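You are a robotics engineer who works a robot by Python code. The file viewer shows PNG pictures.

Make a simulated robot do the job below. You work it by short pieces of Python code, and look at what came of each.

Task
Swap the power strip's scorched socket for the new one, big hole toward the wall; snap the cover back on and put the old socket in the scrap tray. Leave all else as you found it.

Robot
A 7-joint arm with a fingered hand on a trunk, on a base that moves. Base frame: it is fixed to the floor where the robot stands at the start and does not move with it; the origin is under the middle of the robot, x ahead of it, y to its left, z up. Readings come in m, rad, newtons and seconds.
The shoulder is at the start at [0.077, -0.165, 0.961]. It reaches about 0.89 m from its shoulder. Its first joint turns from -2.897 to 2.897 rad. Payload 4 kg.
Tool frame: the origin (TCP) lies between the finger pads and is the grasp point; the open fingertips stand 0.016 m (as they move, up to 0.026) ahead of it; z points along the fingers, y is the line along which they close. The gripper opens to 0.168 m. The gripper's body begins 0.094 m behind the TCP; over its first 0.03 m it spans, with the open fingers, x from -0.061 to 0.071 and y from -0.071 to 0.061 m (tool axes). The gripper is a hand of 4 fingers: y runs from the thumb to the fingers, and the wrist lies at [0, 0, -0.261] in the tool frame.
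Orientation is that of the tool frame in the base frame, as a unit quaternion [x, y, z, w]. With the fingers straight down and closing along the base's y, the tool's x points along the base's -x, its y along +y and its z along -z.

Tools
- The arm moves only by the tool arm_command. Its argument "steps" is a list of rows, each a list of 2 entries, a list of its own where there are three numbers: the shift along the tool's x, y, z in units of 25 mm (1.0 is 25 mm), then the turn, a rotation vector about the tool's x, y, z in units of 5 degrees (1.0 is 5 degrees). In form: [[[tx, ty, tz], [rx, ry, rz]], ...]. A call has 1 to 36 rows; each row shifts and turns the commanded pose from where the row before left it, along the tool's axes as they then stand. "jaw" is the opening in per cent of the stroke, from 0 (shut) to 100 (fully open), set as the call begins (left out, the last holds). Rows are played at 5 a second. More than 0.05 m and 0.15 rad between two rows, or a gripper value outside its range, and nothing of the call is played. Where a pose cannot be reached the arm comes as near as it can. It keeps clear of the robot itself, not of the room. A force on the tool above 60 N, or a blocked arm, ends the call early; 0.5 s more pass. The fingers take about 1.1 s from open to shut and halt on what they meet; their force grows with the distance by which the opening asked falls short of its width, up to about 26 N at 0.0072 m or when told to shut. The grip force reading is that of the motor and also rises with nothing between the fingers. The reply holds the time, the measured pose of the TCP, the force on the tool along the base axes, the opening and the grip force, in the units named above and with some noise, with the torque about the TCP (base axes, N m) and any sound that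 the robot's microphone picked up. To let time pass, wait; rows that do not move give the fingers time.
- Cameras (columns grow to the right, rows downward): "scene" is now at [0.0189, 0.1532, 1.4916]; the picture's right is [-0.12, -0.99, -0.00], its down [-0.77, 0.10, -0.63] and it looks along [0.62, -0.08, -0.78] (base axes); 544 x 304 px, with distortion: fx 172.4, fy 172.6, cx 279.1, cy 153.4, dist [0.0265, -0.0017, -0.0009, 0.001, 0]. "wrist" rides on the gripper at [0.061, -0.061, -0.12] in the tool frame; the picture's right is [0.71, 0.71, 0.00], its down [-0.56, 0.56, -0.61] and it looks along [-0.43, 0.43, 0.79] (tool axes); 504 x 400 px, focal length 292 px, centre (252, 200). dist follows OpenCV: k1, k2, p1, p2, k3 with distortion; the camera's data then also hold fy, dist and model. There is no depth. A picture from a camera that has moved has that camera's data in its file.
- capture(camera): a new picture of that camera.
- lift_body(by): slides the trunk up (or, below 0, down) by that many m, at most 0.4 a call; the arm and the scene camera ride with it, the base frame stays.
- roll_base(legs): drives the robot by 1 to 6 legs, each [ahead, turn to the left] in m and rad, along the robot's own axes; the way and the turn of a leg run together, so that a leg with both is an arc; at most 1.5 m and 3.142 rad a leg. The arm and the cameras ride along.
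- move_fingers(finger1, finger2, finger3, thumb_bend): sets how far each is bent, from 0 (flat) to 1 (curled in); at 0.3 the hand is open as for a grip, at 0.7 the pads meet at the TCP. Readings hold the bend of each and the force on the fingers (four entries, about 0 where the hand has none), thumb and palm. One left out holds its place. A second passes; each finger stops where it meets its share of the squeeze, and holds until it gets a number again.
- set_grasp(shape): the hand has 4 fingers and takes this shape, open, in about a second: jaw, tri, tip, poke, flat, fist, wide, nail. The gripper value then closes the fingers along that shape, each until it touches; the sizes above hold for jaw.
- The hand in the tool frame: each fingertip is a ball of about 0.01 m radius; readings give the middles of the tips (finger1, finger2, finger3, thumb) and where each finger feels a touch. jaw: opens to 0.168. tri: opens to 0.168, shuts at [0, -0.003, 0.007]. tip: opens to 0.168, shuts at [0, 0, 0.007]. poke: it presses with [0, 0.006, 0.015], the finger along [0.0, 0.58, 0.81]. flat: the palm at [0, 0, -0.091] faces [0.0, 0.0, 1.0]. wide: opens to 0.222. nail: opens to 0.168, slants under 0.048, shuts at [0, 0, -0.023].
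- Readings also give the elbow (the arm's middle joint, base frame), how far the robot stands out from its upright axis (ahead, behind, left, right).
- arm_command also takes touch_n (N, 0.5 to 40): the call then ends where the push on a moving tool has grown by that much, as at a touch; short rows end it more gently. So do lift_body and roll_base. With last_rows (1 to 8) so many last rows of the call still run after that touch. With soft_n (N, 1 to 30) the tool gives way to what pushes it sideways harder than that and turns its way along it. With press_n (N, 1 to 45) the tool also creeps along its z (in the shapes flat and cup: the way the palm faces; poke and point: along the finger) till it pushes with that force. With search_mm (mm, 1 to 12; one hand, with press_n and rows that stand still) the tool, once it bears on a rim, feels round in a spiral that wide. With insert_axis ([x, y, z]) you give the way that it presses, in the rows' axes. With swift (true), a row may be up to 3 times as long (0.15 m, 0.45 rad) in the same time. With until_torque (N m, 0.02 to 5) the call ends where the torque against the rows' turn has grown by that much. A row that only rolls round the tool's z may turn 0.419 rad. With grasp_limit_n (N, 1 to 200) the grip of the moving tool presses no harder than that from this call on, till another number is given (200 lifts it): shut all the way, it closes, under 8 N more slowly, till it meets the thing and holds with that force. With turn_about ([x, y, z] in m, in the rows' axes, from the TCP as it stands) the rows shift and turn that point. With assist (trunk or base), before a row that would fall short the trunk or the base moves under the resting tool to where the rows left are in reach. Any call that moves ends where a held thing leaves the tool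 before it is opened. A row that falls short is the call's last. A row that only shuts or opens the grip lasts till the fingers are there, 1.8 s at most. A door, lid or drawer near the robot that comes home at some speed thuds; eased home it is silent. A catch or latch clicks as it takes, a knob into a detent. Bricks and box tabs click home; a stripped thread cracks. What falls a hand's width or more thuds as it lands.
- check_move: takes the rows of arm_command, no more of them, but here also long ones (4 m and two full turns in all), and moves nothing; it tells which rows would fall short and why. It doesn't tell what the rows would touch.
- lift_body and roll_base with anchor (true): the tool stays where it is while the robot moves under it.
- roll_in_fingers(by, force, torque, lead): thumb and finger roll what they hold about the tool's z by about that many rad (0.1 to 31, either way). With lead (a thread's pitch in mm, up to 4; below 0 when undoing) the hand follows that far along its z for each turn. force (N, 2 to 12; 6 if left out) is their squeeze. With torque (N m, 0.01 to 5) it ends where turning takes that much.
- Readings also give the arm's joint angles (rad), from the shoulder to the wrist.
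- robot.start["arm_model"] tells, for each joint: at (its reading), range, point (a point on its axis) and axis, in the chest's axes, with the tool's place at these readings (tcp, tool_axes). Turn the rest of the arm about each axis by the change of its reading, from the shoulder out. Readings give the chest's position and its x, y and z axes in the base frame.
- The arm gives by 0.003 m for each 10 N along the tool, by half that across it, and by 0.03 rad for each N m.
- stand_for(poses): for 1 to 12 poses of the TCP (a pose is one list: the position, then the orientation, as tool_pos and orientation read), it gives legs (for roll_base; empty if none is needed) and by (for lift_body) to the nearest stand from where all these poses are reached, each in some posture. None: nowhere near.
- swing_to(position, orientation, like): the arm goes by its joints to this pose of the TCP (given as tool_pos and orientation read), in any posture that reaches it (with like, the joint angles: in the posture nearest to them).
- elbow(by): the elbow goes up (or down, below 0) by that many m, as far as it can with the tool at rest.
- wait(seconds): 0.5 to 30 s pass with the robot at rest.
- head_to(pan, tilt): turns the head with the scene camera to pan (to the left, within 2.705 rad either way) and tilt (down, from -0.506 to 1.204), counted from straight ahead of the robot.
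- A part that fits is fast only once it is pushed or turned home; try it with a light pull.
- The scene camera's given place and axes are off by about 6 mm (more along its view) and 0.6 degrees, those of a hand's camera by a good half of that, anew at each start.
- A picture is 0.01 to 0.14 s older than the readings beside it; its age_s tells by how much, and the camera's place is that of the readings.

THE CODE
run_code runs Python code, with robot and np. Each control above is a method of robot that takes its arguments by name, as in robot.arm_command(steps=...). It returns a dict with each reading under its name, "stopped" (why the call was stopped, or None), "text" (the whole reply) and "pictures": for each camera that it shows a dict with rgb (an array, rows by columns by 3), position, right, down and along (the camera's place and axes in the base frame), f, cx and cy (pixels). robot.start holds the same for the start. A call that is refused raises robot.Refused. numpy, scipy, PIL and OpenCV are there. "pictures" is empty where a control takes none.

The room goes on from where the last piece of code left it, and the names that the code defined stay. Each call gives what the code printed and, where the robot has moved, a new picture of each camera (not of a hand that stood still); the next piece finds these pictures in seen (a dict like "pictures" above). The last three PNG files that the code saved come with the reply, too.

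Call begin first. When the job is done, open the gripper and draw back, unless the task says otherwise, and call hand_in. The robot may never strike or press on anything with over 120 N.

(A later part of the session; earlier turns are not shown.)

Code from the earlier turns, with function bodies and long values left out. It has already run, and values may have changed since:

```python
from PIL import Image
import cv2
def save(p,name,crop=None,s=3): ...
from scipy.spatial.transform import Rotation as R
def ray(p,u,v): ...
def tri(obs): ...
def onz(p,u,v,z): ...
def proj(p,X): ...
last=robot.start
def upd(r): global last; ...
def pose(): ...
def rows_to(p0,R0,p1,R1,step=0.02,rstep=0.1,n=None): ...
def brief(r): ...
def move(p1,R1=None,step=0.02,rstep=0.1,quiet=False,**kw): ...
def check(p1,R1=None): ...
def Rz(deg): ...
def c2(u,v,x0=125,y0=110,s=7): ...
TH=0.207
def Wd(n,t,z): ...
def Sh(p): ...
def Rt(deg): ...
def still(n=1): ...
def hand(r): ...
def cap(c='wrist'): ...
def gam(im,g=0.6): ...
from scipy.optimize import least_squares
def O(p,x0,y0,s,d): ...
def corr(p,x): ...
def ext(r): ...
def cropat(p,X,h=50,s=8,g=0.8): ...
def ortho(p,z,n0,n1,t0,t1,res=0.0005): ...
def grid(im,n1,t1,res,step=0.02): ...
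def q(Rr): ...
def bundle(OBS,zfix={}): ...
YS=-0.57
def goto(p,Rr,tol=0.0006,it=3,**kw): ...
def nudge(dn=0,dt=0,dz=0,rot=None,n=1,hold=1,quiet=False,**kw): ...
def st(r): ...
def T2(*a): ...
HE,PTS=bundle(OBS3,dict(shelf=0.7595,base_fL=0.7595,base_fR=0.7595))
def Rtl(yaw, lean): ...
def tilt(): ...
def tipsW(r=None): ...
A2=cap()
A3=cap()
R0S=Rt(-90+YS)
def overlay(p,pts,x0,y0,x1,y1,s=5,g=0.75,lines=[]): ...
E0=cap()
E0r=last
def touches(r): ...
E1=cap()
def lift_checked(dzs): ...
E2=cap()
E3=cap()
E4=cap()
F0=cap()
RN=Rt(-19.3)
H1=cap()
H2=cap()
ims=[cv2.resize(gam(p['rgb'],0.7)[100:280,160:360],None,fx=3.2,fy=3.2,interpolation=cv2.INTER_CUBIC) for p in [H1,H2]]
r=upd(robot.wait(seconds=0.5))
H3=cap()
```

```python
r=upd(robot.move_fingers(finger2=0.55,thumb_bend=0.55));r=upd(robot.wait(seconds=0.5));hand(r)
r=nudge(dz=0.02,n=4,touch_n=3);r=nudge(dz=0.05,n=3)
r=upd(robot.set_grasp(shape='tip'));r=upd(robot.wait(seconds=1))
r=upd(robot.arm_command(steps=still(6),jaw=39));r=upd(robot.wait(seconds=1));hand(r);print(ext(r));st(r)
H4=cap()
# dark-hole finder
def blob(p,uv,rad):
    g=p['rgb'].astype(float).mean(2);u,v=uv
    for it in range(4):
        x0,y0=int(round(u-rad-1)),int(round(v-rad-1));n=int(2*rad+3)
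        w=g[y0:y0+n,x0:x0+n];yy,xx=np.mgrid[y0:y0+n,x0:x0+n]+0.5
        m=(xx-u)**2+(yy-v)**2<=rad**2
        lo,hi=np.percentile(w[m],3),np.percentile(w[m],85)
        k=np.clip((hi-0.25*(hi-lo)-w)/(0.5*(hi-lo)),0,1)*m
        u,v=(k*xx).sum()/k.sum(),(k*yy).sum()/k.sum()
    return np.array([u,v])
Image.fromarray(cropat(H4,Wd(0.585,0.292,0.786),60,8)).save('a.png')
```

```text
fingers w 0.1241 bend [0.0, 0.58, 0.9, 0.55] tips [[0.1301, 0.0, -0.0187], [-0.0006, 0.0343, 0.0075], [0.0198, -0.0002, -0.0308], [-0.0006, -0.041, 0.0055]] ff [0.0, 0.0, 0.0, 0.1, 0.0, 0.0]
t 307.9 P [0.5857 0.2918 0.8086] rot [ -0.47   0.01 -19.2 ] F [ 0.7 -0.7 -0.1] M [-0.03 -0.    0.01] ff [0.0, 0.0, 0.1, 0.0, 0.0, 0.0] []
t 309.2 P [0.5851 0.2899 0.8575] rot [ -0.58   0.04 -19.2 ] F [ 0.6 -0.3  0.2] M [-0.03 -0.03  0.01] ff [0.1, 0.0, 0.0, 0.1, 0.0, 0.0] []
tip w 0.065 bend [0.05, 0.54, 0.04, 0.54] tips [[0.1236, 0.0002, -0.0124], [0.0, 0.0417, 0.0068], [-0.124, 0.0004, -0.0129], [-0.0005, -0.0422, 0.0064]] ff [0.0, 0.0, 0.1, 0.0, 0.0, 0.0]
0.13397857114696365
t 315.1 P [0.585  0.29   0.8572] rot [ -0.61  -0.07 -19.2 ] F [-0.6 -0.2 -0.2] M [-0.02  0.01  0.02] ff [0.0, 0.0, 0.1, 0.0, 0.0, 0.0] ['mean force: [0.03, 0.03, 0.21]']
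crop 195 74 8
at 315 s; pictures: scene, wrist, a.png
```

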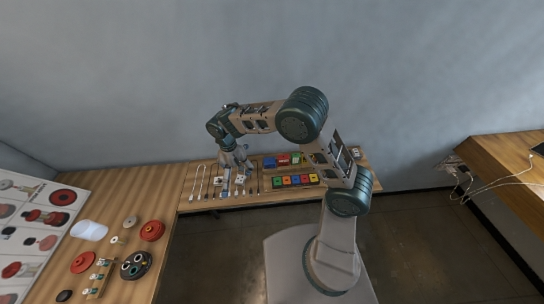

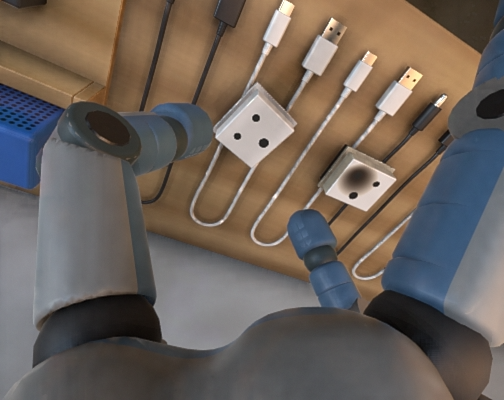

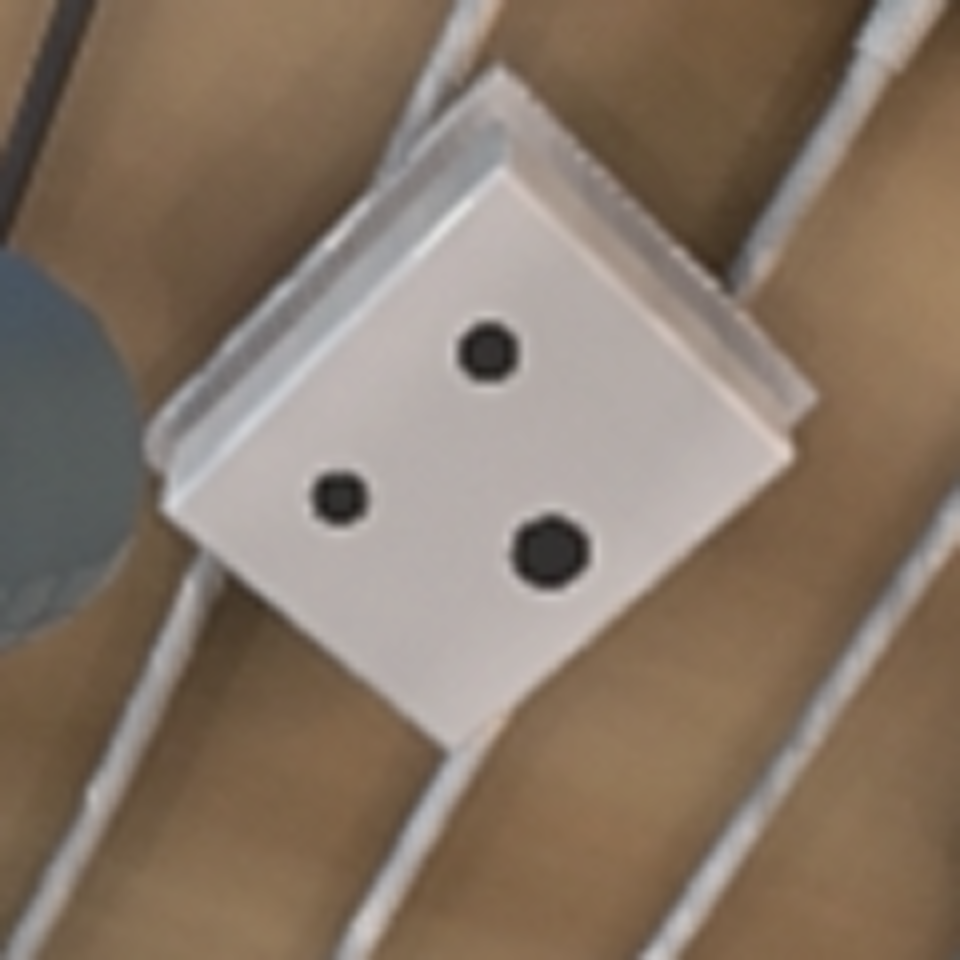

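```python
def P2(p,x0,y0,s,d,z): return {k:Sh(onz(corr(p,HE),x0+u/s,y0+v/s,z)) for k,(u,v) in d.items()}
d=P2(H4,195,74,8,dict(fL=(507,165),fR=(160,508),rR=(449,755),rL=(795,455),sL=(489,352),sR=(340,497),big=(550,552)),0.7867)
for k,v in d.items(): print(k,v)
c2_=np.mean([d[k] for k in ['fL','fR','rL','rR']],0)
yv=(d['rL']+d['rR']-d['fL']-d['fR']);xv=(d['fL']+d['rL']-d['fR']-d['rR'])
yaw=0.5*(np.degrees(np.arctan2(-yv[0],yv[1]))+np.degrees(np.arctan2(-xv[1],-xv[0])));print(c2_,yaw,np.linalg.norm(xv)/2,np.linalg.norm(yv)/2)
RN2=Rt(yaw);yh=Sh(RN2.apply([0,1,0]))
tg=c2_-0.0125*yh;print(tg)
r=move(Wd(tg[0],tg[1],0.81),RN2,step=0.008,quiet=True,touch_n=2);st(r)
p=Sh(last['tool_pos'])
r=nudge(dn=(tg[0]-p[0])*0.7,dt=(tg[1]-p[1])*0.7,dz=0.7875-p[2],n=8,hold=2,touch_n=2);print(tipsW())
```

```text
fL [0.5584 0.2813 0.7867]
fR [0.5991 0.2666 0.7867]
rR [0.6113 0.3012 0.7867]
rL [0.5702 0.3156 0.7867]
sL [0.5733 0.2869 0.7867]
sR [0.5912 0.2808 0.7867]
big [0.5879 0.3003 0.7867]
[0.5848 0.2912 0.7867] -19.376850818173452 0.04339898733194015 0.03647602365788725
[0.5806 0.2794 0.7867]
t 317.4 P [0.5812 0.2809 0.8096] rot [ -0.03  -0.11 -19.2 ] F [-0.6 -0.5  0. ] M [-0.02 -0.03  0.01] ff [0.0, 0.1, 0.0, 0.0, 0.0, 0.0] []
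t 319.6 P [0.5801 0.2819 0.7885] rot [ -0.03  -0.11 -19.2 ] F [-0.1  0.2  0.4] M [-0.    0.04  0.  ] ff [0.0, 0.1, 0.0, 0.1, 0.1, 0.0] ['mean force: [-0.07, -0.04, -0.28]']
[[0.4635 0.3227 0.8009]
 [0.5938 0.3213 0.7816]
 [0.6974 0.2415 0.8014]
 [0.5667 0.2419 0.7822]]
at 320 s; pictures: scene, wrist
```

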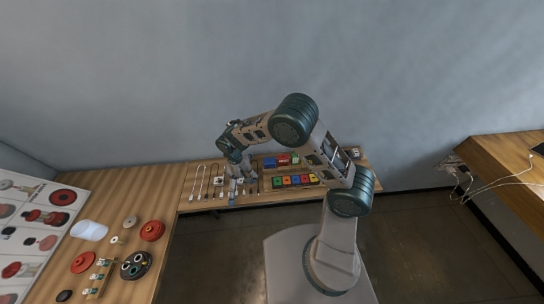

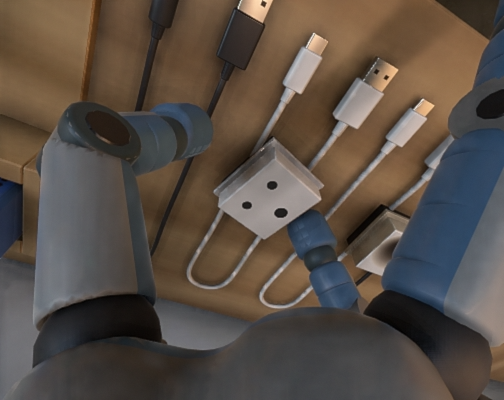

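```python
r=nudge(dn=-0.0002,dt=-0.002,dz=-0.0007,hold=2);print(tipsW()[[1,3]])
H5=cap()
r=upd(robot.arm_command(steps=still(8),jaw=0,grasp_limit_n=6));hand(r);st(r)
r=upd(robot.wait(seconds=1));hand(r);st(r);H6=cap()
ims=[cv2.resize(gam(p['rgb'],0.7)[110:290,170:370],None,fx=2.4,fy=2.4,interpolation=cv2.INTER_CUBIC) for p in [H5,H6,E2]]
Image.fromarray(np.hstack(ims)).save('a.png')
```

```text
t 320.3 P [0.5791 0.2778 0.7876] rot [ -0.03  -0.11 -19.2 ] F [ 0.2  0.5 -0.2] M [ 0.01 -0.    0.  ] ff [0.0, 0.1, 0.0, 0.1, 0.1, 0.0] ['mean force: [-0.48, -0.12, 0.02]']
[[0.5928 0.3172 0.7807]
 [0.5657 0.2378 0.7813]]
tip w 0.0364 bend [0.26, 0.62, 0.21, 0.61] tips [[0.0979, 0.0, 0.0049], [0.0003, 0.0259, 0.0056], [-0.1053, -0.0006, 0.0008], [-0.0004, -0.0266, 0.0055]] ff [0.1, 5.4, 0.0, 0.1, 5.4, 0.1]
t 323.6 P [0.5792 0.2778 0.7873] rot [ -0.03  -0.11 -19.31] F [-0.3  0.3 -0.6] M [-0.02 -0.03 -0.01] ff [0.1, 5.4, 0.0, 0.1, 5.4, 0.1] ['mean force: [-0.11, 0.16, 0.05]', 'touch: [-, [0.0004, 0.0195, 0.0061], -, [0.0004, -0.0195, 0.0059]]']
tip w 0.0364 bend [0.27, 0.62, 0.24, 0.61] tips [[0.0978, 0.0, 0.006], [0.0003, 0.0259, 0.0056], [-0.101, -0.0001, 0.0042], [-0.0004, -0.0266, 0.0055]] ff [0.0, 5.5, 0.1, 0.0, 5.4, 0.0]
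t 324.6 P [0.5792 0.2778 0.7873] rot [ -0.03  -0.11 -19.31] F [-1.2  0.8  1.2] M [ 0.    0.02 -0.01] ff [0.0, 5.5, 0.1, 0.0, 5.4, 0.0] ['mean force: [-0.13, -0.26, -0.25]', 'touch: [-, [0.0, 0.0198, 0.0058], -, [0.0004, -0.0194, 0.0058]]']
at 325 s; pictures: scene, wrist, a.png
```

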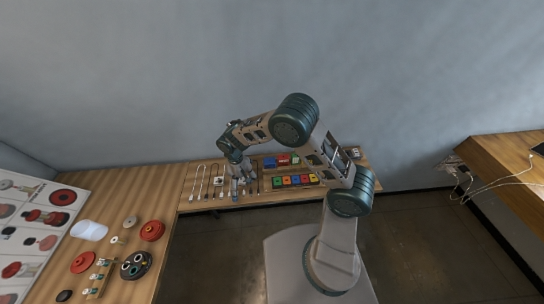

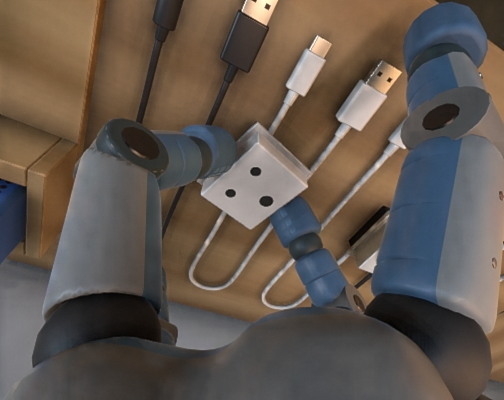

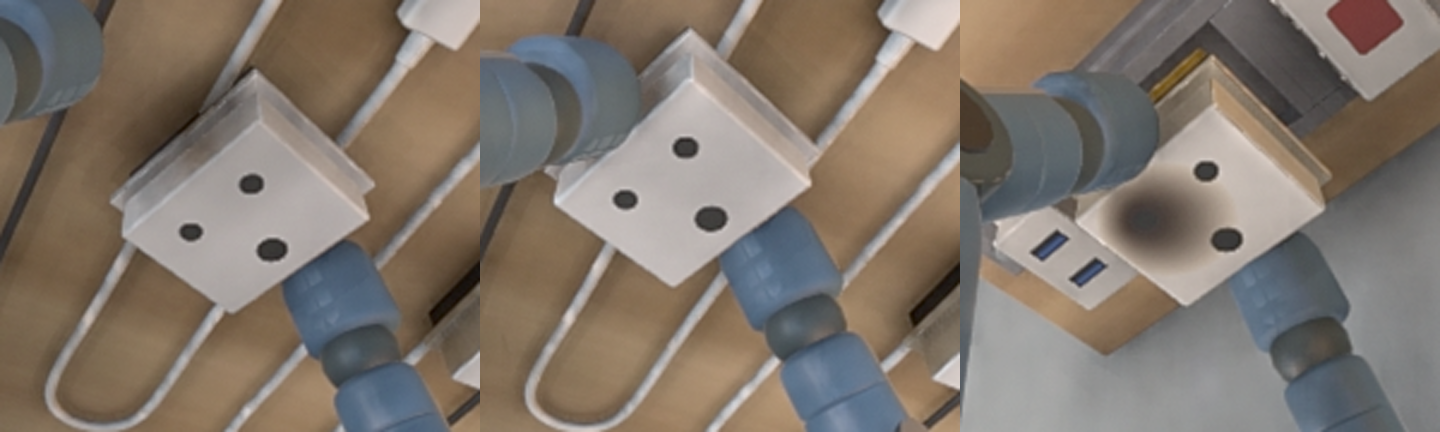

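```python
r=upd(robot.arm_command(steps=still(6),jaw=39));r=upd(robot.wait(seconds=0.5));hand(r)
r=nudge(dn=-0.0115*yh[0],dt=-0.0115*yh[1],n=4,hold=2,touch_n=2);H7=cap()
r=upd(robot.move_fingers(thumb_bend=0.672));r=upd(robot.wait(seconds=1.5));hand(r);st(r);H8=cap()
ims=[cv2.resize(gam(p['rgb'],0.7)[110:290,170:370],None,fx=2.4,fy=2.4,interpolation=cv2.INTER_CUBIC) for p in [H7,H8,E2]]
Image.fromarray(np.hstack(ims)).save('a.png')
```

```text
tip w 0.0666 bend [0.05, 0.55, 0.05, 0.54] tips [[0.124, 0.0006, -0.0133], [0.0002, 0.0413, 0.0059], [-0.1234, 0.0003, -0.0134], [-0.0001, -0.0421, 0.0061]] ff [0.1, 0.1, 0.0, 0.1, 0.0, 0.1]
t 328.7 P [0.5764 0.2682 0.7868] rot [ -0.03  -0.11 -19.31] F [-0.8  0.3  0.3] M [ 0.01 -0.    0.  ] ff [0.0, 0.1, 0.1, 0.0, 0.0, 0.1] ['mean force: [0.02, -0.08, 0.15]']
fingers w 0.1111 bend [0.05, 0.54, 0.05, 0.66] tips [[0.124, 0.0006, -0.0133], [0.0002, 0.0413, 0.0059], [-0.1234, 0.0003, -0.0134], [-0.0002, -0.016, 0.0058]] ff [0.0, 0.1, 0.0, 0.0, 0.1, 0.0]
t 331.5 P [0.5764 0.2683 0.7868] rot [ -0.03  -0.11 -19.31] F [-0.6 -0.2  0.5] M [ 0.    0.   -0.02] ff [0.0, 0.1, 0.0, 0.0, 0.1, 0.0] ['mean force: [0.08, 0.1, -0.07]']
at 332 s; pictures: scene, wrist, a.png
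```

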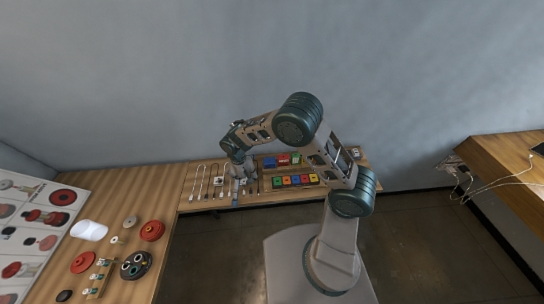

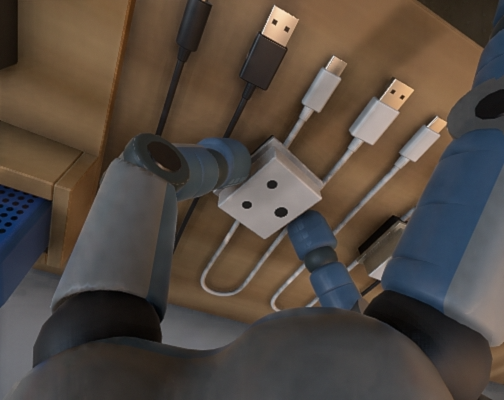

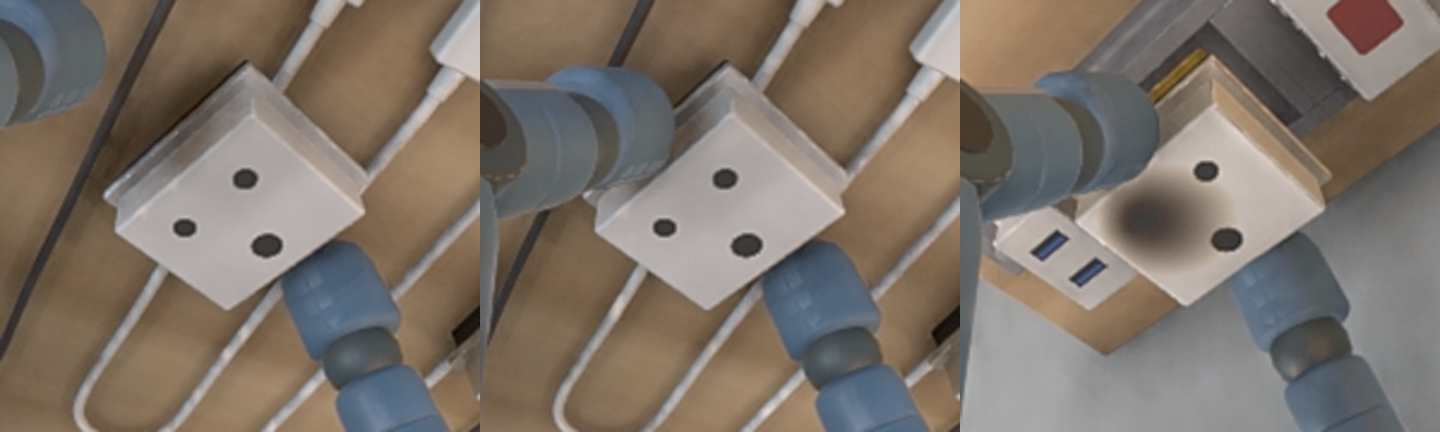

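```python
r=upd(robot.arm_command(steps=still(6),jaw=0,grasp_limit_n=6));hand(r);st(r)
r=upd(robot.wait(seconds=1.5));hand(r);st(r);H9=cap()
ims=[cv2.resize(gam(p['rgb'],0.7)[110:290,170:370],None,fx=2.4,fy=2.4,interpolation=cv2.INTER_CUBIC) for p in [H8,H9,E2]]
Image.fromarray(np.hstack(ims)).save('a.png')
```

```text
tip w 0.0354 bend [0.25, 0.56, 0.27, 0.68] tips [[0.0987, -0.0006, 0.0046], [0.0, 0.0391, 0.0064], [-0.0979, 0.0, 0.0045], [0.0004, -0.014, 0.0063]] ff [0.0, 4.5, 0.0, 0.1, 4.3, 0.1]
t 333.6 P [0.5766 0.2683 0.7867] rot [ -0.03  -0.11 -19.31] F [-0.2 -0.6 -0.7] M [0.02 0.02 0.  ] ff [0.0, 4.5, 0.0, 0.1, 4.3, 0.1] ['mean force: [-0.03, -0.11, 0.11]', 'touch: [-, [0.0001, 0.0321, 0.0064], -, [-0.0004, -0.0055, 0.0059]]']
tip w 0.0366 bend [0.27, 0.56, 0.27, 0.67] tips [[0.097, -0.0005, 0.005], [0.0, 0.0391, 0.0064], [-0.0973, -0.0006, 0.0048], [0.0004, -0.0133, 0.0062]] ff [0.1, 5.1, 0.0, 0.0, 5.0, 0.0]
t 335.1 P [0.5765 0.2684 0.7867] rot [ -0.03  -0.11 -19.31] F [-0.  -1.1 -0.2] M [-0.   -0.01 -0.01] ff [0.1, 5.1, 0.0, 0.0, 5.0, 0.0] ['mean force: [-0.03, 0.0, 0.09]', 'touch: [-, [0.0001, 0.0317, 0.0065], -, [0.0, -0.0055, 0.0061]]']
at 335 s; pictures: scene, wrist, a.png
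```

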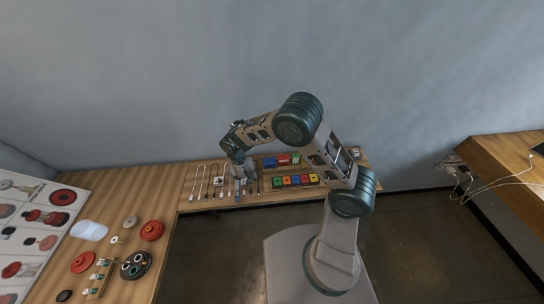

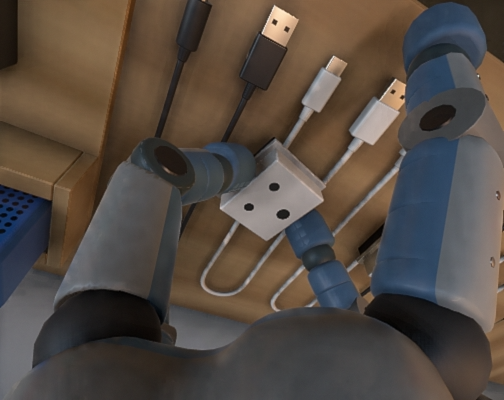

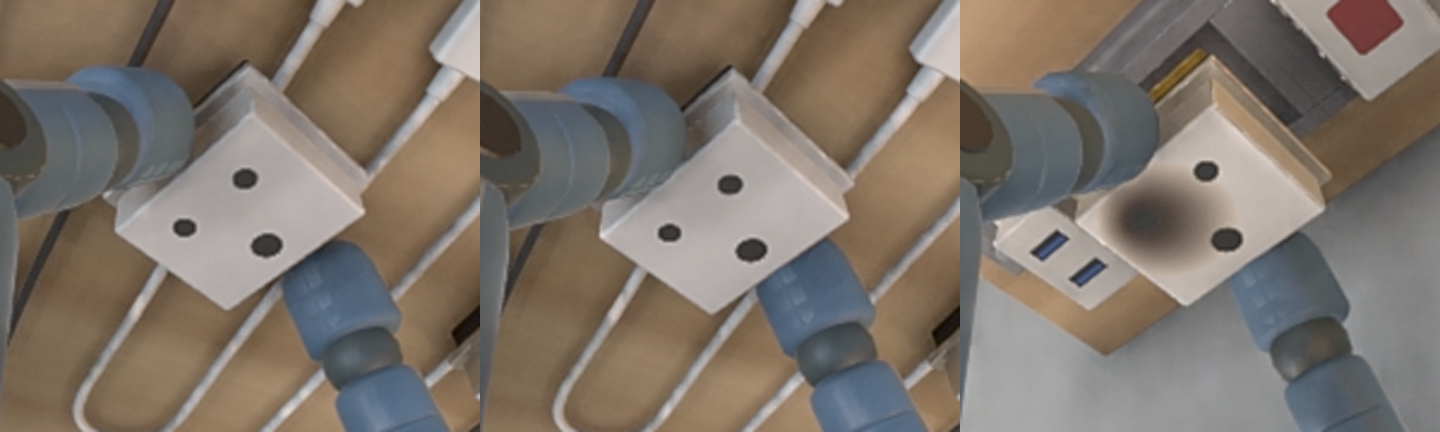

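```python
ok=lift_checked([0.003,0.004,0.012])
if ok:
    r=move(Wd(0.56,0.268,0.93),RN2,step=0.012,quiet=True);st(r)
    r=move(Wd(0.56,-0.246,0.93),R0S,step=0.018,rstep=0.06,quiet=True);st(r)
    r=move(Wd(0.625,-0.246,0.865),R0S,step=0.01,quiet=True);st(r);hand(r)
    I0=cap()
    ims=[cv2.resize(gam(p['rgb'],0.7)[70:270,190:400],None,fx=3.2,fy=3.2,interpolation=cv2.INTER_CUBIC) for p in [I0,E3]]
    Image.fromarray(np.hstack(ims)).save('a.png')
```

```text
t 335.7 P [0.5764 0.2676 0.7903] rot [ -0.03  -0.11 -19.31] F [-0.6  0.7  0.3] M [ 0.02 -0.01  0.  ] ff [0.0, 4.9, 0.0, 0.0, 5.1, 0.0] ['mean force: [0.41, -0.04, -0.37]', 'touch: [-, [-0.0003, 0.0321, 0.0062], -, [0.0002, -0.0058, 0.0066]]']
t 336.4 P [0.5772 0.2676 0.7948] rot [ -0.03  -0.11 -19.31] F [0.1 0.1 0.1] M [0.   0.   0.01] ff [0.1, 5.0, 0.1, 0.0, 4.9, 0.0] ['mean force: [-0.13, 0.12, -0.1]', 'touch: [-, [0.0007, 0.0322, 0.0058], -, [0.0006, -0.0058, 0.0058]]']
t 337.5 P [0.5761 0.2677 0.8059] rot [ -0.03  -0.11 -19.31] F [ 0.5 -0.2 -1. ] M [0.01 0.02 0.03] ff [0.0, 5.0, 0.1, 0.0, 5.1, 0.0] ['mean force: [-0.05, -0.48, -0.51]', 'touch: [-, [0.0009, 0.0327, 0.0058], -, [0.0002, -0.006, 0.0058]]']
t 340.2 P [0.5603 0.2664 0.9313] rot [ -0.03  -0.11 -19.31] F [-0.2 -0.5 -1.3] M [ 0.01 -0.01  0.02] ff [0.0, 4.9, 0.0, 0.0, 4.9, 0.1] ['touch: [-, [-0.0001, 0.0322, 0.0061], -, [-0.0004, -0.0061, 0.0057]]']
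t 346.5 P [ 0.5593 -0.2447  0.9276] rot [  0.34   0.13 -90.74] F [-0.1 -0.4 -0.4] M [ 0.02 -0.   -0.02] ff [0.1, 4.8, 0.0, 0.0, 4.9, 0.0] ['touch: [-, [0.0003, 0.0317, 0.0068], -, [0.0002, -0.0067, 0.0065]]']
t 349.0 P [ 0.6243 -0.246   0.8659] rot [  0.41   0.04 -90.58] F [-0.5 -0.4 -0.5] M [ 0.01 -0.01 -0.03] ff [0.1, 4.7, 0.0, 0.1, 4.7, 0.1] ['touch: [-, [0.0004, 0.0318, 0.0063], -, [0.0008, -0.0058, 0.0061]]']
tip w 0.0369 bend [0.27, 0.56, 0.27, 0.67] tips [[0.097, -0.0005, 0.005], [0.0, 0.0391, 0.0064], [-0.0973, -0.0006, 0.0048], [-0.0004, -0.0137, 0.0069]] ff [0.1, 4.7, 0.0, 0.1, 4.7, 0.1]
at 349 s; pictures: scene, wrist, a.png
```

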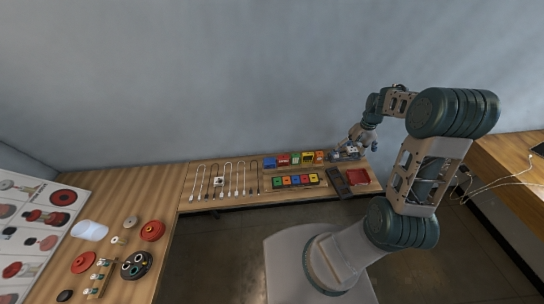

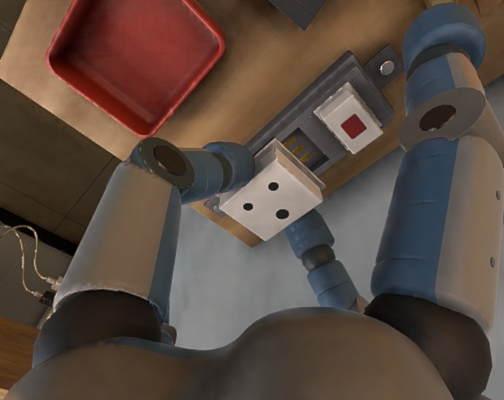

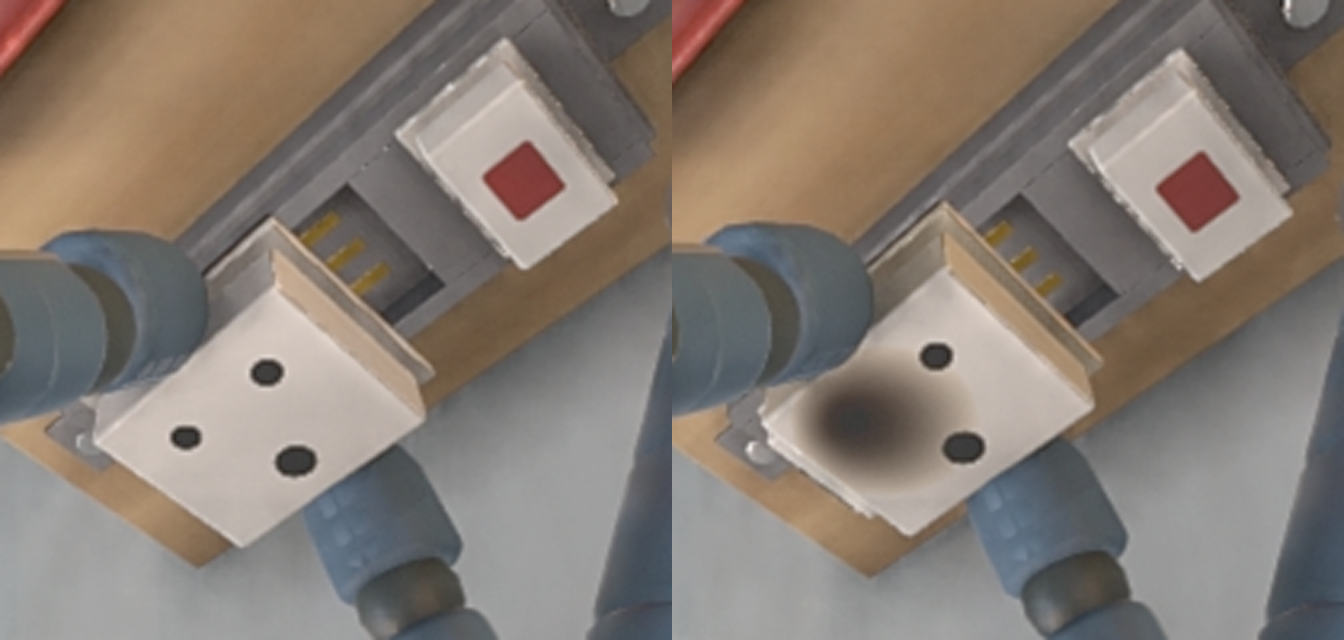

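```python
def sock_xy(p,ztop,g=((273.4,186.3),(282.5,214.1))):
    a=blob(p,g[0],7);b=blob(p,g[1],9);c=corr(p,HE)
    return Sh(onz(c,*a,ztop)),Sh(onz(c,*b,ztop))
print('ref',sock_xy(E0,E0r['tool_pos'][2]-0.0003),Sh(PTS['small']),Sh(PTS['big']))
REF=sock_xy(E0,E0r['tool_pos'][2]-0.0003)
r=move(Wd(0.6533,-0.2457,0.835),R0S,step=0.005,quiet=True,touch_n=2);st(r)
r=move(Wd(0.6533,-0.2457,0.819),R0S,step=0.003,quiet=True,touch_n=2);st(r)
for i in range(4):
    r=upd(robot.wait(seconds=0.5));I1=cap()
    s=sock_xy(I1,r['tool_pos'][2]-0.0003);e=np.mean(np.array(REF)-np.array(s),0);print('err',e[:2],Sh(r['tool_pos']),tilt())
    if np.linalg.norm(e[:2])<0.0006: break
    r=nudge(dn=e[0]*0.7,dt=e[1]*0.7,quiet=True)
ims=[cv2.resize(gam(p['rgb'],0.7)[70:270,190:400],None,fx=3.2,fy=3.2,interpolation=cv2.INTER_CUBIC) for p in [I1,E1]]
Image.fromarray(np.hstack(ims)).save('a.png')
```

```text
ref (array([ 0.6601, -0.2377,  0.8016]), array([ 0.677 , -0.2475,  0.8016])) [ 0.6593 -0.2362  0.8019] [ 0.6766 -0.2459  0.802 ]
t 351.5 P [ 0.6538 -0.2461  0.8337] rot [ -0.23   0.11 -90.58] F [ 0.3  0.9 -0.9] M [-0.04  0.02  0.02] ff [0.1, 4.7, 0.1, 0.0, 4.7, 0.1] ['touch: [-, [-0.0002, 0.0317, 0.0057], -, [0.0002, -0.0067, 0.0058]]']
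t 353.0 P [ 0.653  -0.2465  0.8187] rot [ -0.23   0.11 -90.58] F [-0.3 -0.4 -0.7] M [-0.   -0.02  0.  ] ff [0.0, 4.7, 0.0, 0.0, 4.6, 0.0] ['touch: [-, [-0.0005, 0.0327, 0.006], -, [0.0003, -0.006, 0.0052]]']
err [ 0.0047 -0.0023] [ 0.6529 -0.2464  0.8185] [ -0.2329   0.1069 -90.5759]
err [-0.0006 -0.0002] [ 0.6556 -0.2481  0.8191] [ -0.2329   0.1069 -90.5759]
err [-0.0006 -0.0002] [ 0.6555 -0.2481  0.8191] [ -0.2329   0.1069 -90.5759]
err [ 0.0016 -0.0013] [ 0.6539 -0.2474  0.8195] [ -0.2329   0.1069 -90.5759]
at 357 s; pictures: scene, wrist, a.png
```

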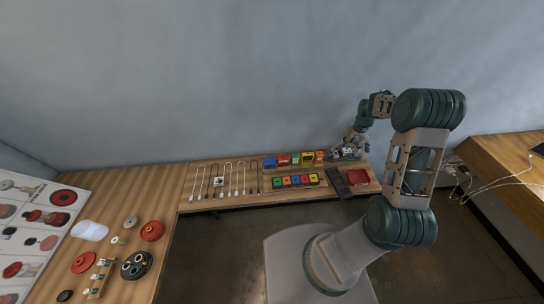

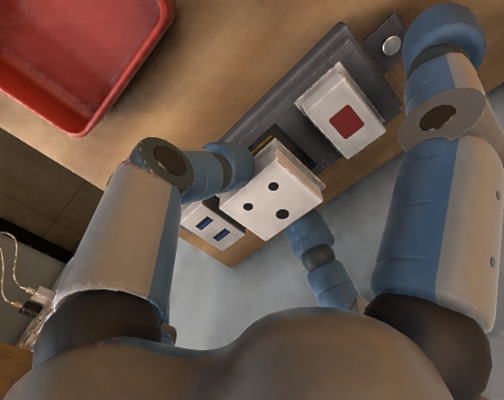

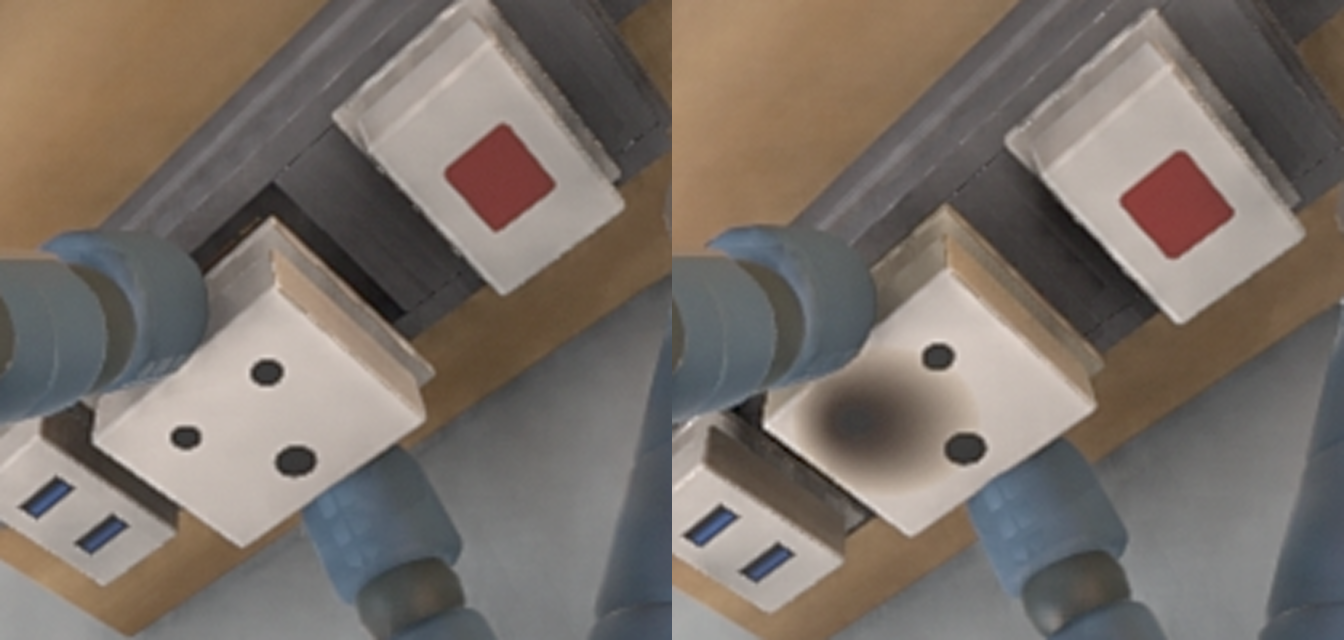

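```python
def cblob(p,uv,kind,rad):
    im=p['rgb'].astype(float);u,v=uv
    for it in range(4):
        x0,y0=int(round(u-rad-1)),int(round(v-rad-1));n=int(2*rad+3)
        w=im[y0:y0+n,x0:x0+n];yy,xx=np.mgrid[y0:y0+n,x0:x0+n]+0.5
        m=(xx-u)**2+(yy-v)**2<=rad**2
        g=w[...,1] if kind=='red' else w[...,0]
        lo,hi=np.percentile(g[m],8),np.percentile(g[m],80)
        k=(g<(lo+hi)/2)&m
        nl,lab=cv2.connectedComponents(k.astype(np.uint8))
        if nl<2: return None
        d=[(np.hypot(xx[lab==i].mean()-u,yy[lab==i].mean()-v)/np.sqrt((lab==i).sum()),i) for i in range(1,nl)]
        kk=cv2.dilate((lab==min(d)[1]).astype(np.uint8),np.ones((3,3)))>0
        wt=np.clip((hi-0.2*(hi-lo)-g)/(0.6*(hi-lo)),0,1)*kk*m
        u,v=(wt*xx).sum()/wt.sum(),(wt*yy).sum()/wt.sum()
    return np.array([u,v])
def relcam(p,keys=('sw','usb_f','usb_r'),dbg=False):
    c=corr(p,HE);uv=[]
    for k in keys:
        g=proj(c,PTS[k])[0];dist=np.linalg.norm(PTS[k]-c['position'])
        uv.append(cblob(p,g,'red' if k=='sw' else 'dark',(0.0105 if k=='sw' else 0.0085)*292/dist))
    def mk(x):
        q=dict(c);q['position']=c['position']+x[:3];Rr=R.from_rotvec([0,0,x[3]])
        for a in ['right','down','along']: q[a]=Rr.apply(c[a])
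        return q
    s=least_squares(lambda x:np.concatenate([(proj(mk(x),np.array([PTS[k] for k in keys]))-uv).ravel()/0.3,x[:3]/0.003,[x[3]/0.004]]),np.zeros(4),x_scale=0.001)
    if dbg: print('   dpos',Sh(s.x[:3]),'dyaw',np.degrees(s.x[3]).round(2),'res',(s.fun[:2*len(keys)]*0.3).round(2))
    return mk(s.x)
def held(p,g,dz=0.1222):
    q=relcam(p,dbg=True);z=q['position'][2]-dz
    a=cblob(p,g[0],'dark',7);b=cblob(p,g[1],'dark',9)
    return np.array([Sh(onz(q,*a,z)),Sh(onz(q,*b,z))])
q0=relcam(E0,dbg=True);DZ=q0['position'][2]-0.8019;print('DZ',DZ)
for nme,p,g in [('E0',E0,((274.4,185),(282.8,213.1))),('E1',E1,((273,181.5),(281.5,210))),('E2',E2,((273,181.5),(281.5,210))),('I1',I1,((273.4,186.3),(282.5,214.1))),('now',cap(),((273.4,186.3),(282.5,214.1)))]:
    print(nme,held(p,g,DZ).ravel())
print(Sh(last['tool_pos']))
```

```text
dpos [-0.0006  0.0013  0.0002] dyaw 0.08 res [-0.02 -0.05  0.09 -0.05 -0.06  0.11]
DZ 0.12373093004942493
   dpos [-0.0006  0.0013  0.0002] dyaw 0.08 res [-0.02 -0.05  0.09 -0.05 -0.06  0.11]
E0 [ 0.6595 -0.2363  0.8019  0.6766 -0.2459  0.8019]
   dpos [ 0.0012  0.0001 -0.0003] dyaw 0.06 res [-0.02 -0.02  0.02 -0.02  0.02  0.04]
E1 [ 0.6569 -0.2346  0.8113  0.6742 -0.2443  0.8113]
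   dpos [ 0.0007 -0.0004  0.0007] dyaw 0.04 res [-0.02 -0.03  0.11 -0.05 -0.09  0.1 ]
E2 [ 0.6558 -0.2351  0.8334  0.673  -0.2447  0.8334]
   dpos [ 0.0002 -0.0004  0.001 ] dyaw -0.04 res [ 0.01  0.01  0.03 -0.02 -0.05  0.02]
I1 [ 0.6597 -0.238   0.8182  0.6771 -0.2475  0.8182]
   dpos [ 0.0011 -0.001   0.0013] dyaw 0.03 res [-0.01 -0.01  0.02 -0.   -0.01  0.03]
now [ 0.661  -0.2392  0.8185  0.6783 -0.2487  0.8185]
[ 0.6556 -0.2475  0.8183]
at 357 s; pictures: none, as the robot has not moved
```

```python
from scipy.ndimage import map_coordinates,gaussian_filter
def edge_pts(p,c,segs,pose_,srch=2.5,step=2.0,minstr=3):
    Rr,t=pose_;im=gaussian_filter(255*(p['rgb']/255.)**0.7,(0.6,0.6,0));out=[]
    for si,(A,B) in enumerate(segs):
        a,b=proj(c,Rr.apply([A,B])+t);L=np.linalg.norm(b-a);d=(b-a)/L;nrm=np.array([-d[1],d[0]])
        for f in np.linspace(0,1,max(2,int(L/step))):
            X=np.array(A)*(1-f)+np.array(B)*f;m=proj(c,Rr.apply(X)+t)[0]
            ss=np.arange(-srch-0.5,srch+0.51,0.125)
            prof=0
            for o in (-1,0,1):
                xy=m[None]+ss[:,None]*nrm+o*d-0.5
                prof=prof+np.stack([map_coordinates(im[...,k],[xy[:,1],xy[:,0]],order=3,prefilter=False) for k in range(3)],1)/3
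            g=np.linalg.norm(prof[8:]-prof[:-8],axis=1);sg=ss[4:-4];i=np.argmax(g)
            if 0<i<len(g)-1 and g[i]>minstr: out.append((X,m+sg[i]*nrm,nrm,si))
    return out
def fit_model(p,c,segs,pts,R0_,t0,prior=(0.003,0.05),srchs=(3,2,1.5),minstr=3):
    x=np.zeros(6);mk=lambda x:(R.from_rotvec(x[3:])*R0_,t0+x[:3])
    for sr in srchs:
        E=edge_pts(p,c,segs,mk(x),sr,minstr=minstr);X=np.array([e[0] for e in E]);U=np.array([e[1] for e in E]);Nn=np.array([e[2] for e in E])
        def res(x):
            Rr,t=mk(x);r=[((proj(c,Rr.apply(X)+t)-U)*Nn).sum(1)/0.4]
            for Xm,uv in pts: r.append((proj(c,Rr.apply(Xm)+t)[0]-uv)/0.12)
            return np.concatenate(r+[x[:3]/prior[0],x[3:]/prior[1]])
        s=least_squares(res,x,x_scale=0.001,loss='cauchy');x=s.x
    rs=s.fun[:len(E)]*0.4;si=np.array([e[3] for e in E])
    info={int(i):round(float(np.median(rs[si==i])),2) for i in set(si)}
    return mk(x),info,s.fun[len(E):-6]*0.12
RSTRIP=R.from_euler('z',TH+np.radians(YS))
a_,b_=0.0185,0.0215
def seg(A,B,f0=0.08,f1=0.92): A=np.array(A,float);B=np.array(B,float);return (A+(B-A)*f0,A+(B-A)*f1)
SSEG=[seg((-a_,b_,0),(a_,b_,0)),seg((-a_,-b_,0),(a_,-b_,0)),seg((a_,-b_,0),(a_,b_,0)),seg((-a_,b_,0),(-a_,-b_,0),0.05,0.4),seg((-a_,b_,0),(-a_,-b_,0),0.8,0.95),
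      seg((-0.0217,0.0245,-0.013),(0.0217,0.0245,-0.013)),seg((-0.0217,0.0245,-0.013),(-0.0217,-0.0245,-0.013),0.05,0.3)]
HOME=Wd(0.6669,-0.2459,0.8019)
def fit_sock(p,new=True,show=None):
    c=relcam(p);t0=c['position']+(HOME-q0['position'])
    hs=[(-0.0076,0.0095,0),(0.0097,0,0)]+([(-0.0076,-0.0095,0)] if new else [])
    pts=[(np.array(h),cblob(p,proj(c,RSTRIP.apply(h)+t0)[0],'dark',9 if h[0]>0 else 7)) for h in hs]
    (Rr,t),info,pr=fit_model(p,c,SSEG,pts,RSTRIP,t0,srchs=(4,2,1.5))
    print('centre-home',Sh(t-HOME),'rot',np.degrees(Sh((Rr*RSTRIP.inv()).as_rotvec())).round(2),'cam-top',round(c['position'][2]-t[2],4),info,pr.round(2))
    return Rr,t
for p in [E0,E1,E2]: fit_sock(p,False)
for p in [I1,cap(),cap()]: fit_sock(p)
```

```text
centre-home [-0.0011  0.0011  0.002 ] rot [0.45 0.2  0.06] cam-top 0.1217 {0: 0.01, 1: -0.02, 2: -0.01, 3: -0.04, 4: 0.11, 5: 0.12, 6: 0.25} [ 0.01 -0.22  0.22  0.13]
centre-home [-0.0025  0.0019  0.0095] rot [ 0.65 -0.96  0.03] cam-top 0.1236 {0: -0.11, 1: -0.11, 2: 0.13, 3: -0.11, 4: 0.14, 5: 0.12, 6: 0.52} [ 0.12 -0.08  0.28  0.09]
centre-home [-0.0036  0.0014  0.0315] rot [ 1.28 -0.92  0.27] cam-top 0.1237 {0: -0.76, 1: -0.12, 2: 0.11, 3: -0.01, 4: 0.31, 5: 0.34, 6: 0.27} [ 0.02 -0.    0.28  0.14]
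centre-home [-0.0011 -0.0004  0.0186] rot [1.58 0.48 0.73] cam-top 0.1214 {0: -1.0, 1: -0.12, 2: 0.25, 3: -0.01, 4: 0.36, 5: 0.26, 6: 0.12} [ 0.    0.02 -0.    0.04 -0.51  0.03]
centre-home [ 0.0004 -0.0018  0.0186] rot [1.5  0.56 0.75] cam-top 0.1217 {0: -1.0, 1: -0.12, 2: 0.23, 3: -0.12, 4: 0.29, 5: 0.26, 6: 0.13} [-0.02  0.03  0.01  0.05 -0.49  0.04]
centre-home [ 0.0004 -0.0018  0.0186] rot [1.46 0.56 0.73] cam-top 0.1217 {0: -1.02, 1: -0.12, 2: 0.23, 3: -0.08, 4: 0.29, 5: 0.25, 6: 0.13} [-0.    0.02  0.02  0.05 -0.49  0.04]
at 357 s; pictures: none, as the robot has not moved
```

```python
HREF=np.array([[0.6595,-0.2363],[0.6766,-0.2459]])
def serr():
    p=cap();q=relcam(p);z=q['position'][2]-DZ
    a=cblob(p,(273.4,186.3),'dark',7);b=cblob(p,(282.5,214.1),'dark',9)
    h=np.array([Sh(onz(q,*a,z)),Sh(onz(q,*b,z))])
    e=(HREF-h[:,:2]).mean(0);print('   err',e,'above home',round(z-0.8019,4),'px',a.round(1),b.round(1));return e,z-0.8019
e,h=serr()
r=nudge(dn=e[0]*0.8,dt=e[1]*0.8,dz=-0.002,rot=(0,0,-0.3),hold=2)
for i in range(6):
    e,h=serr()
    if np.abs(e).max()<0.0005: break
    r=nudge(dn=e[0]*0.5,dt=e[1]*0.5,hold=2)
```

```text
err [-0.0016  0.0028] above home 0.0166 px [273.5 186.5] [282.5 214.2]
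t 357.9 P [ 0.6555 -0.246   0.817 ] rot [ -0.23   0.11 -90.58] F [-0.5  0.  -0.6] M [ 0.04  0.02 -0.02] ff [0.0, 4.8, 0.0, 0.1, 4.8, 0.0] ['mean force: [0.02, -0.07, -0.5]', 'touch: [-, [0.0007, 0.0319, 0.0055], -, [-0.0001, -0.0067, 0.0064]]']
   err [-0.0006  0.0002] above home 0.0149 px [273.5 186.5] [282.5 214.2]
t 358.6 P [ 0.6556 -0.2459  0.8172] rot [ -0.23   0.11 -90.58] F [-0.1  0.1 -1. ] M [-0.01 -0.01  0.02] ff [0.0, 4.7, 0.0, 0.0, 4.6, 0.1] ['mean force: [0.34, 0.01, -0.3]', 'touch: [-, [0.0005, 0.0323, 0.006], -, [-0.0003, -0.006, 0.0064]]']
   err [-0.0005  0.0001] above home 0.015 px [273.5 186.5] [282.5 214.2]
t 359.3 P [ 0.6553 -0.246   0.8155] rot [ -0.23   0.11 -90.58] F [-0.3  0.2  0. ] M [ 0.    0.01 -0.05] ff [0.0, 4.6, 0.1, 0.1, 4.7, 0.0] ['mean force: [0.09, -0.15, -0.09]', 'touch: [-, [-0.0002, 0.0321, 0.0059], -, [0.0001, -0.0055, 0.0055]]']
   err [0.0004 0.0002] above home 0.0146 px [273.5 186.5] [282.5 214.2]
at 359 s; pictures: scene, wrist
```

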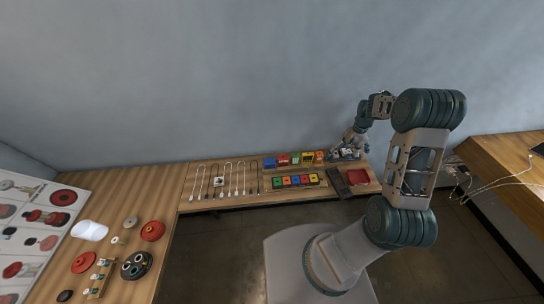

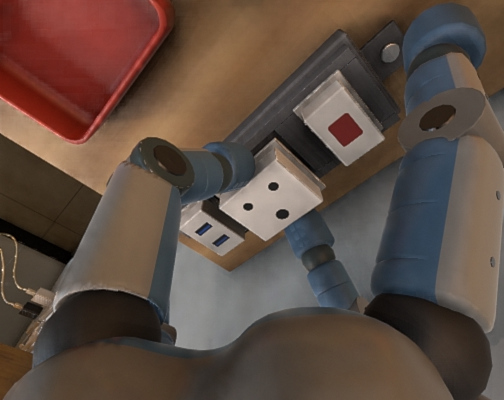

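```python
def mf(r):
    l=[l for l in r['text'].split('\n') if l.startswith('mean force')]
    return Sh(eval(l[0][12:])) if l else Sh(r['force'])
for i in range(9):
    r=nudge(dn=np.clip(e[0]*0.4,-0.0005,0.0005),dt=np.clip(e[1]*0.4,-0.0005,0.0005),dz=-0.0015,hold=3)
    e,h=serr()
    if r['stopped'] or mf(r)[2]>1.2 or h<0.002: break
```

```text
t 360.2 P [ 0.6541 -0.246   0.8141] rot [ -0.23   0.11 -90.58] F [-0.3  0.5 -0.1] M [-0.01 -0.01  0.01] ff [0.0, 4.6, 0.0, 0.0, 4.7, 0.1] ['mean force: [0.02, -0.2, -0.01]', 'touch: [-, [-0.0002, 0.0314, 0.0056], -, [0.0003, -0.0066, 0.0058]]']
   err [0.0003 0.0003] above home 0.0132 px [273.5 186.5] [282.5 214.2]
t 361.1 P [ 0.6559 -0.2457  0.8146] rot [ -0.23   0.11 -90.58] F [ 1.  -0.  -0.7] M [ 0.01  0.02 -0.01] ff [0.0, 4.7, 0.1, 0.0, 4.7, 0.1] ['mean force: [-0.48, 0.13, -0.32]', 'touch: [-, [0.0001, 0.0319, 0.006], -, [-0.0004, -0.006, 0.0058]]']
   err [ 0.     -0.0007] above home 0.0119 px [273.5 186.5] [282.5 214.2]
t 362.0 P [ 0.6538 -0.2456  0.8128] rot [ -0.23   0.11 -90.58] F [ 0.8 -0.3 -0.7] M [ 0.02 -0.    0.03] ff [0.1, 4.6, 0.1, 0.0, 4.7, 0.0] ['mean force: [-0.05, -0.07, -0.18]', 'touch: [-, [0.0001, 0.032, 0.0061], -, [0.0002, -0.0063, 0.0052]]']
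   err [0.0004 0.0002] above home 0.0111 px [273.5 186.5] [282.5 214.2]
t 362.9 P [ 0.6537 -0.2461  0.8114] rot [ -0.23   0.11 -90.58] F [-1.1 -0.2  0.2] M [ 0.01  0.05 -0.01] ff [0.0, 4.2, 0.0, 0.0, 4.4, 0.0] ['mean force: [-0.47, 0.41, -0.13]', 'touch: [-, [-0.0001, 0.0311, 0.0056], -, [0.0, -0.0071, 0.0054]]']
   err [0.0003 0.0004] above home 0.0091 px [273.1 186.7] [282.1 214.1]
t 363.8 P [ 0.6539 -0.2452  0.8111] rot [ -0.23   0.11 -90.66] F [-2.1 -1.3  1.6] M [ 0.01  0.02 -0.03] ff [0.0, 4.1, 0.0, 0.0, 5.7, 0.1] ['mean force: [-1.36, -0.67, 1.34]', 'touch: [-, [-0.0005, 0.031, 0.0064], -, [0.0003, -0.0072, 0.0065]]']
   err [0.0001 0.0001] above home 0.0081 px [272.6 186.5] [281.7 214.1]
at 364 s; pictures: scene, wrist
```

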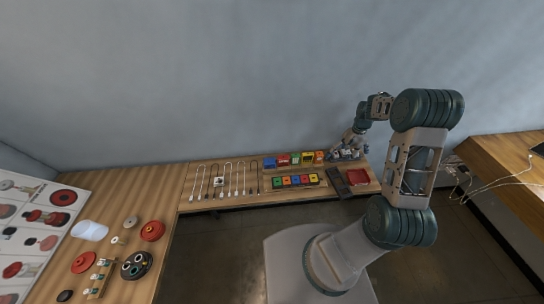

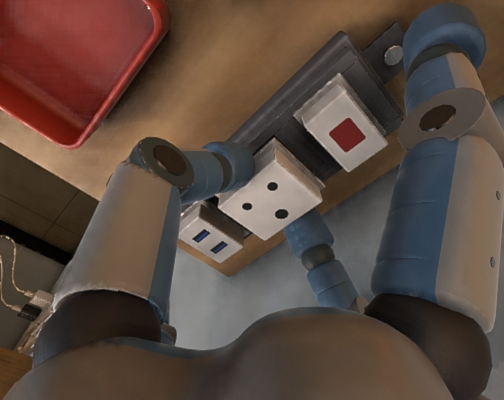

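```python
for i in range(6):
    f=mf(last)
    r=nudge(dn=np.clip(f[0]*0.0006,-0.001,0.001),dt=np.clip(f[1]*0.0005,-0.0007,0.0007),dz=-0.0012 if i else -0.0003,hold=3)
    e,h=serr()
    if r['stopped'] or mf(r)[2]>2.5 or h<0.001 or 'snap' in r['text']: break
```

```text
t 364.7 P [ 0.6534 -0.245   0.8106] rot [ -0.23   0.11 -90.58] F [0.6 0.2 1.5] M [-0.01 -0.03 -0.04] ff [0.0, 5.3, 0.1, 0.1, 4.5, 0.0] ['mean force: [-0.03, -0.1, 1.66]', 'touch: [-, [0.0006, 0.0309, 0.0062], -, [-0.0003, -0.0066, 0.0066]]']
   err [ 0.0003 -0.0002] above home 0.0076 px [273.  186.5] [282.1 214.4]
t 365.6 P [ 0.6551 -0.2449  0.8084] rot [ -0.23   0.11 -90.58] F [ 1.2 -0.9  2.9] M [-0.05 -0.06 -0.01] ff [0.0, 5.3, 0.1, 0.0, 4.9, 0.0] ['mean force: [0.55, -0.3, 2.54]', 'touch: [-, [0.0, 0.0311, 0.0058], -, [0.0002, -0.0069, 0.0062]]']
   err [ 0.0001 -0.0001] above home 0.007 px [273.2 186.8] [282.2 214.6]
at 366 s; pictures: scene, wrist
```

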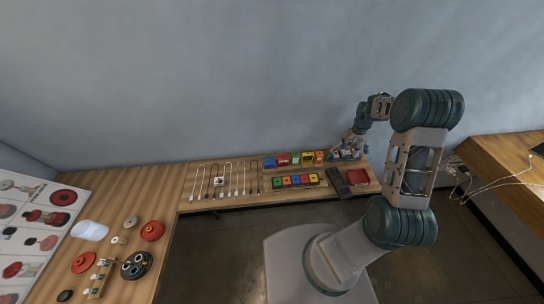

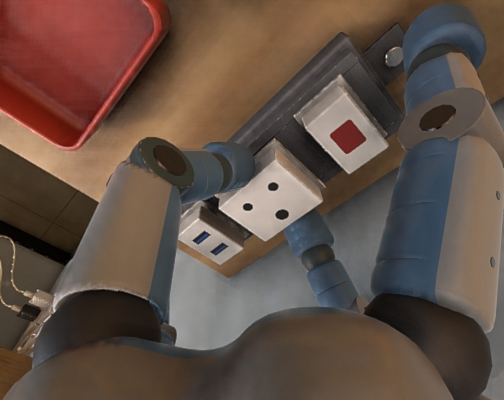

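```python
J0=cap()
for p in [E0,A2,A3,J0]: fit_sock(p,p is J0)
Image.fromarray(np.hstack([cv2.resize(gam(p['rgb'],0.55)[110:250,200:350],None,fx=4.6,fy=4.6,interpolation=cv2.INTER_CUBIC) for p in [J0,E1]])).save('a.png')
Image.fromarray(np.hstack([cv2.resize(gam(p['rgb'],0.55)[y:y+70,x:x+70],None,fx=10,fy=10,interpolation=cv2.INTER_CUBIC) for p,x,y in [(I0,270,115),(E4,295,130)]])).save('b.png')
Image.fromarray(np.hstack([cv2.resize(gam(p['rgb'],0.5)[y:y+80,x:x+80],None,fx=8,fy=8,interpolation=cv2.INTER_CUBIC) for p,x,y in [(F0,175,280),(H3,330,180)]])).save('c.png')
```

```text
centre-home [-0.0011  0.0011  0.002 ] rot [0.45 0.2  0.06] cam-top 0.1217 {0: 0.01, 1: -0.02, 2: -0.01, 3: -0.04, 4: 0.11, 5: 0.12, 6: 0.25} [ 0.01 -0.22  0.22  0.13]
centre-home [-0.0116  0.0012  0.0018] rot [-0.01  2.41 -1.72] cam-top 0.1188 {0: 0.08, 1: -0.08, 2: 0.49, 3: -0.04, 5: 0.07, 6: 0.26} [ 7.23  5.28 13.3  -2.65]
centre-home [-0.0153  0.0037  0.0123] rot [-1.13  7.1  -2.11] cam-top 0.1139 {0: -0.12, 1: 0.16, 2: -0.41, 3: -0.05, 4: 0.78, 5: 0.02, 6: 0.0} [ 6.96  6.3  12.64 -2.32]
centre-home [-0.0015  0.0013  0.0093] rot [1.17 0.24 0.89] cam-top 0.1214 {0: -0.86, 1: -0.12, 2: 0.13, 3: -0.01, 4: 0.24, 5: 0.19, 6: 0.24} [-0.07  0.06  0.03  0.01 -0.48  0.2 ]
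at 366 s; pictures: a.png, b.png, c.png
```

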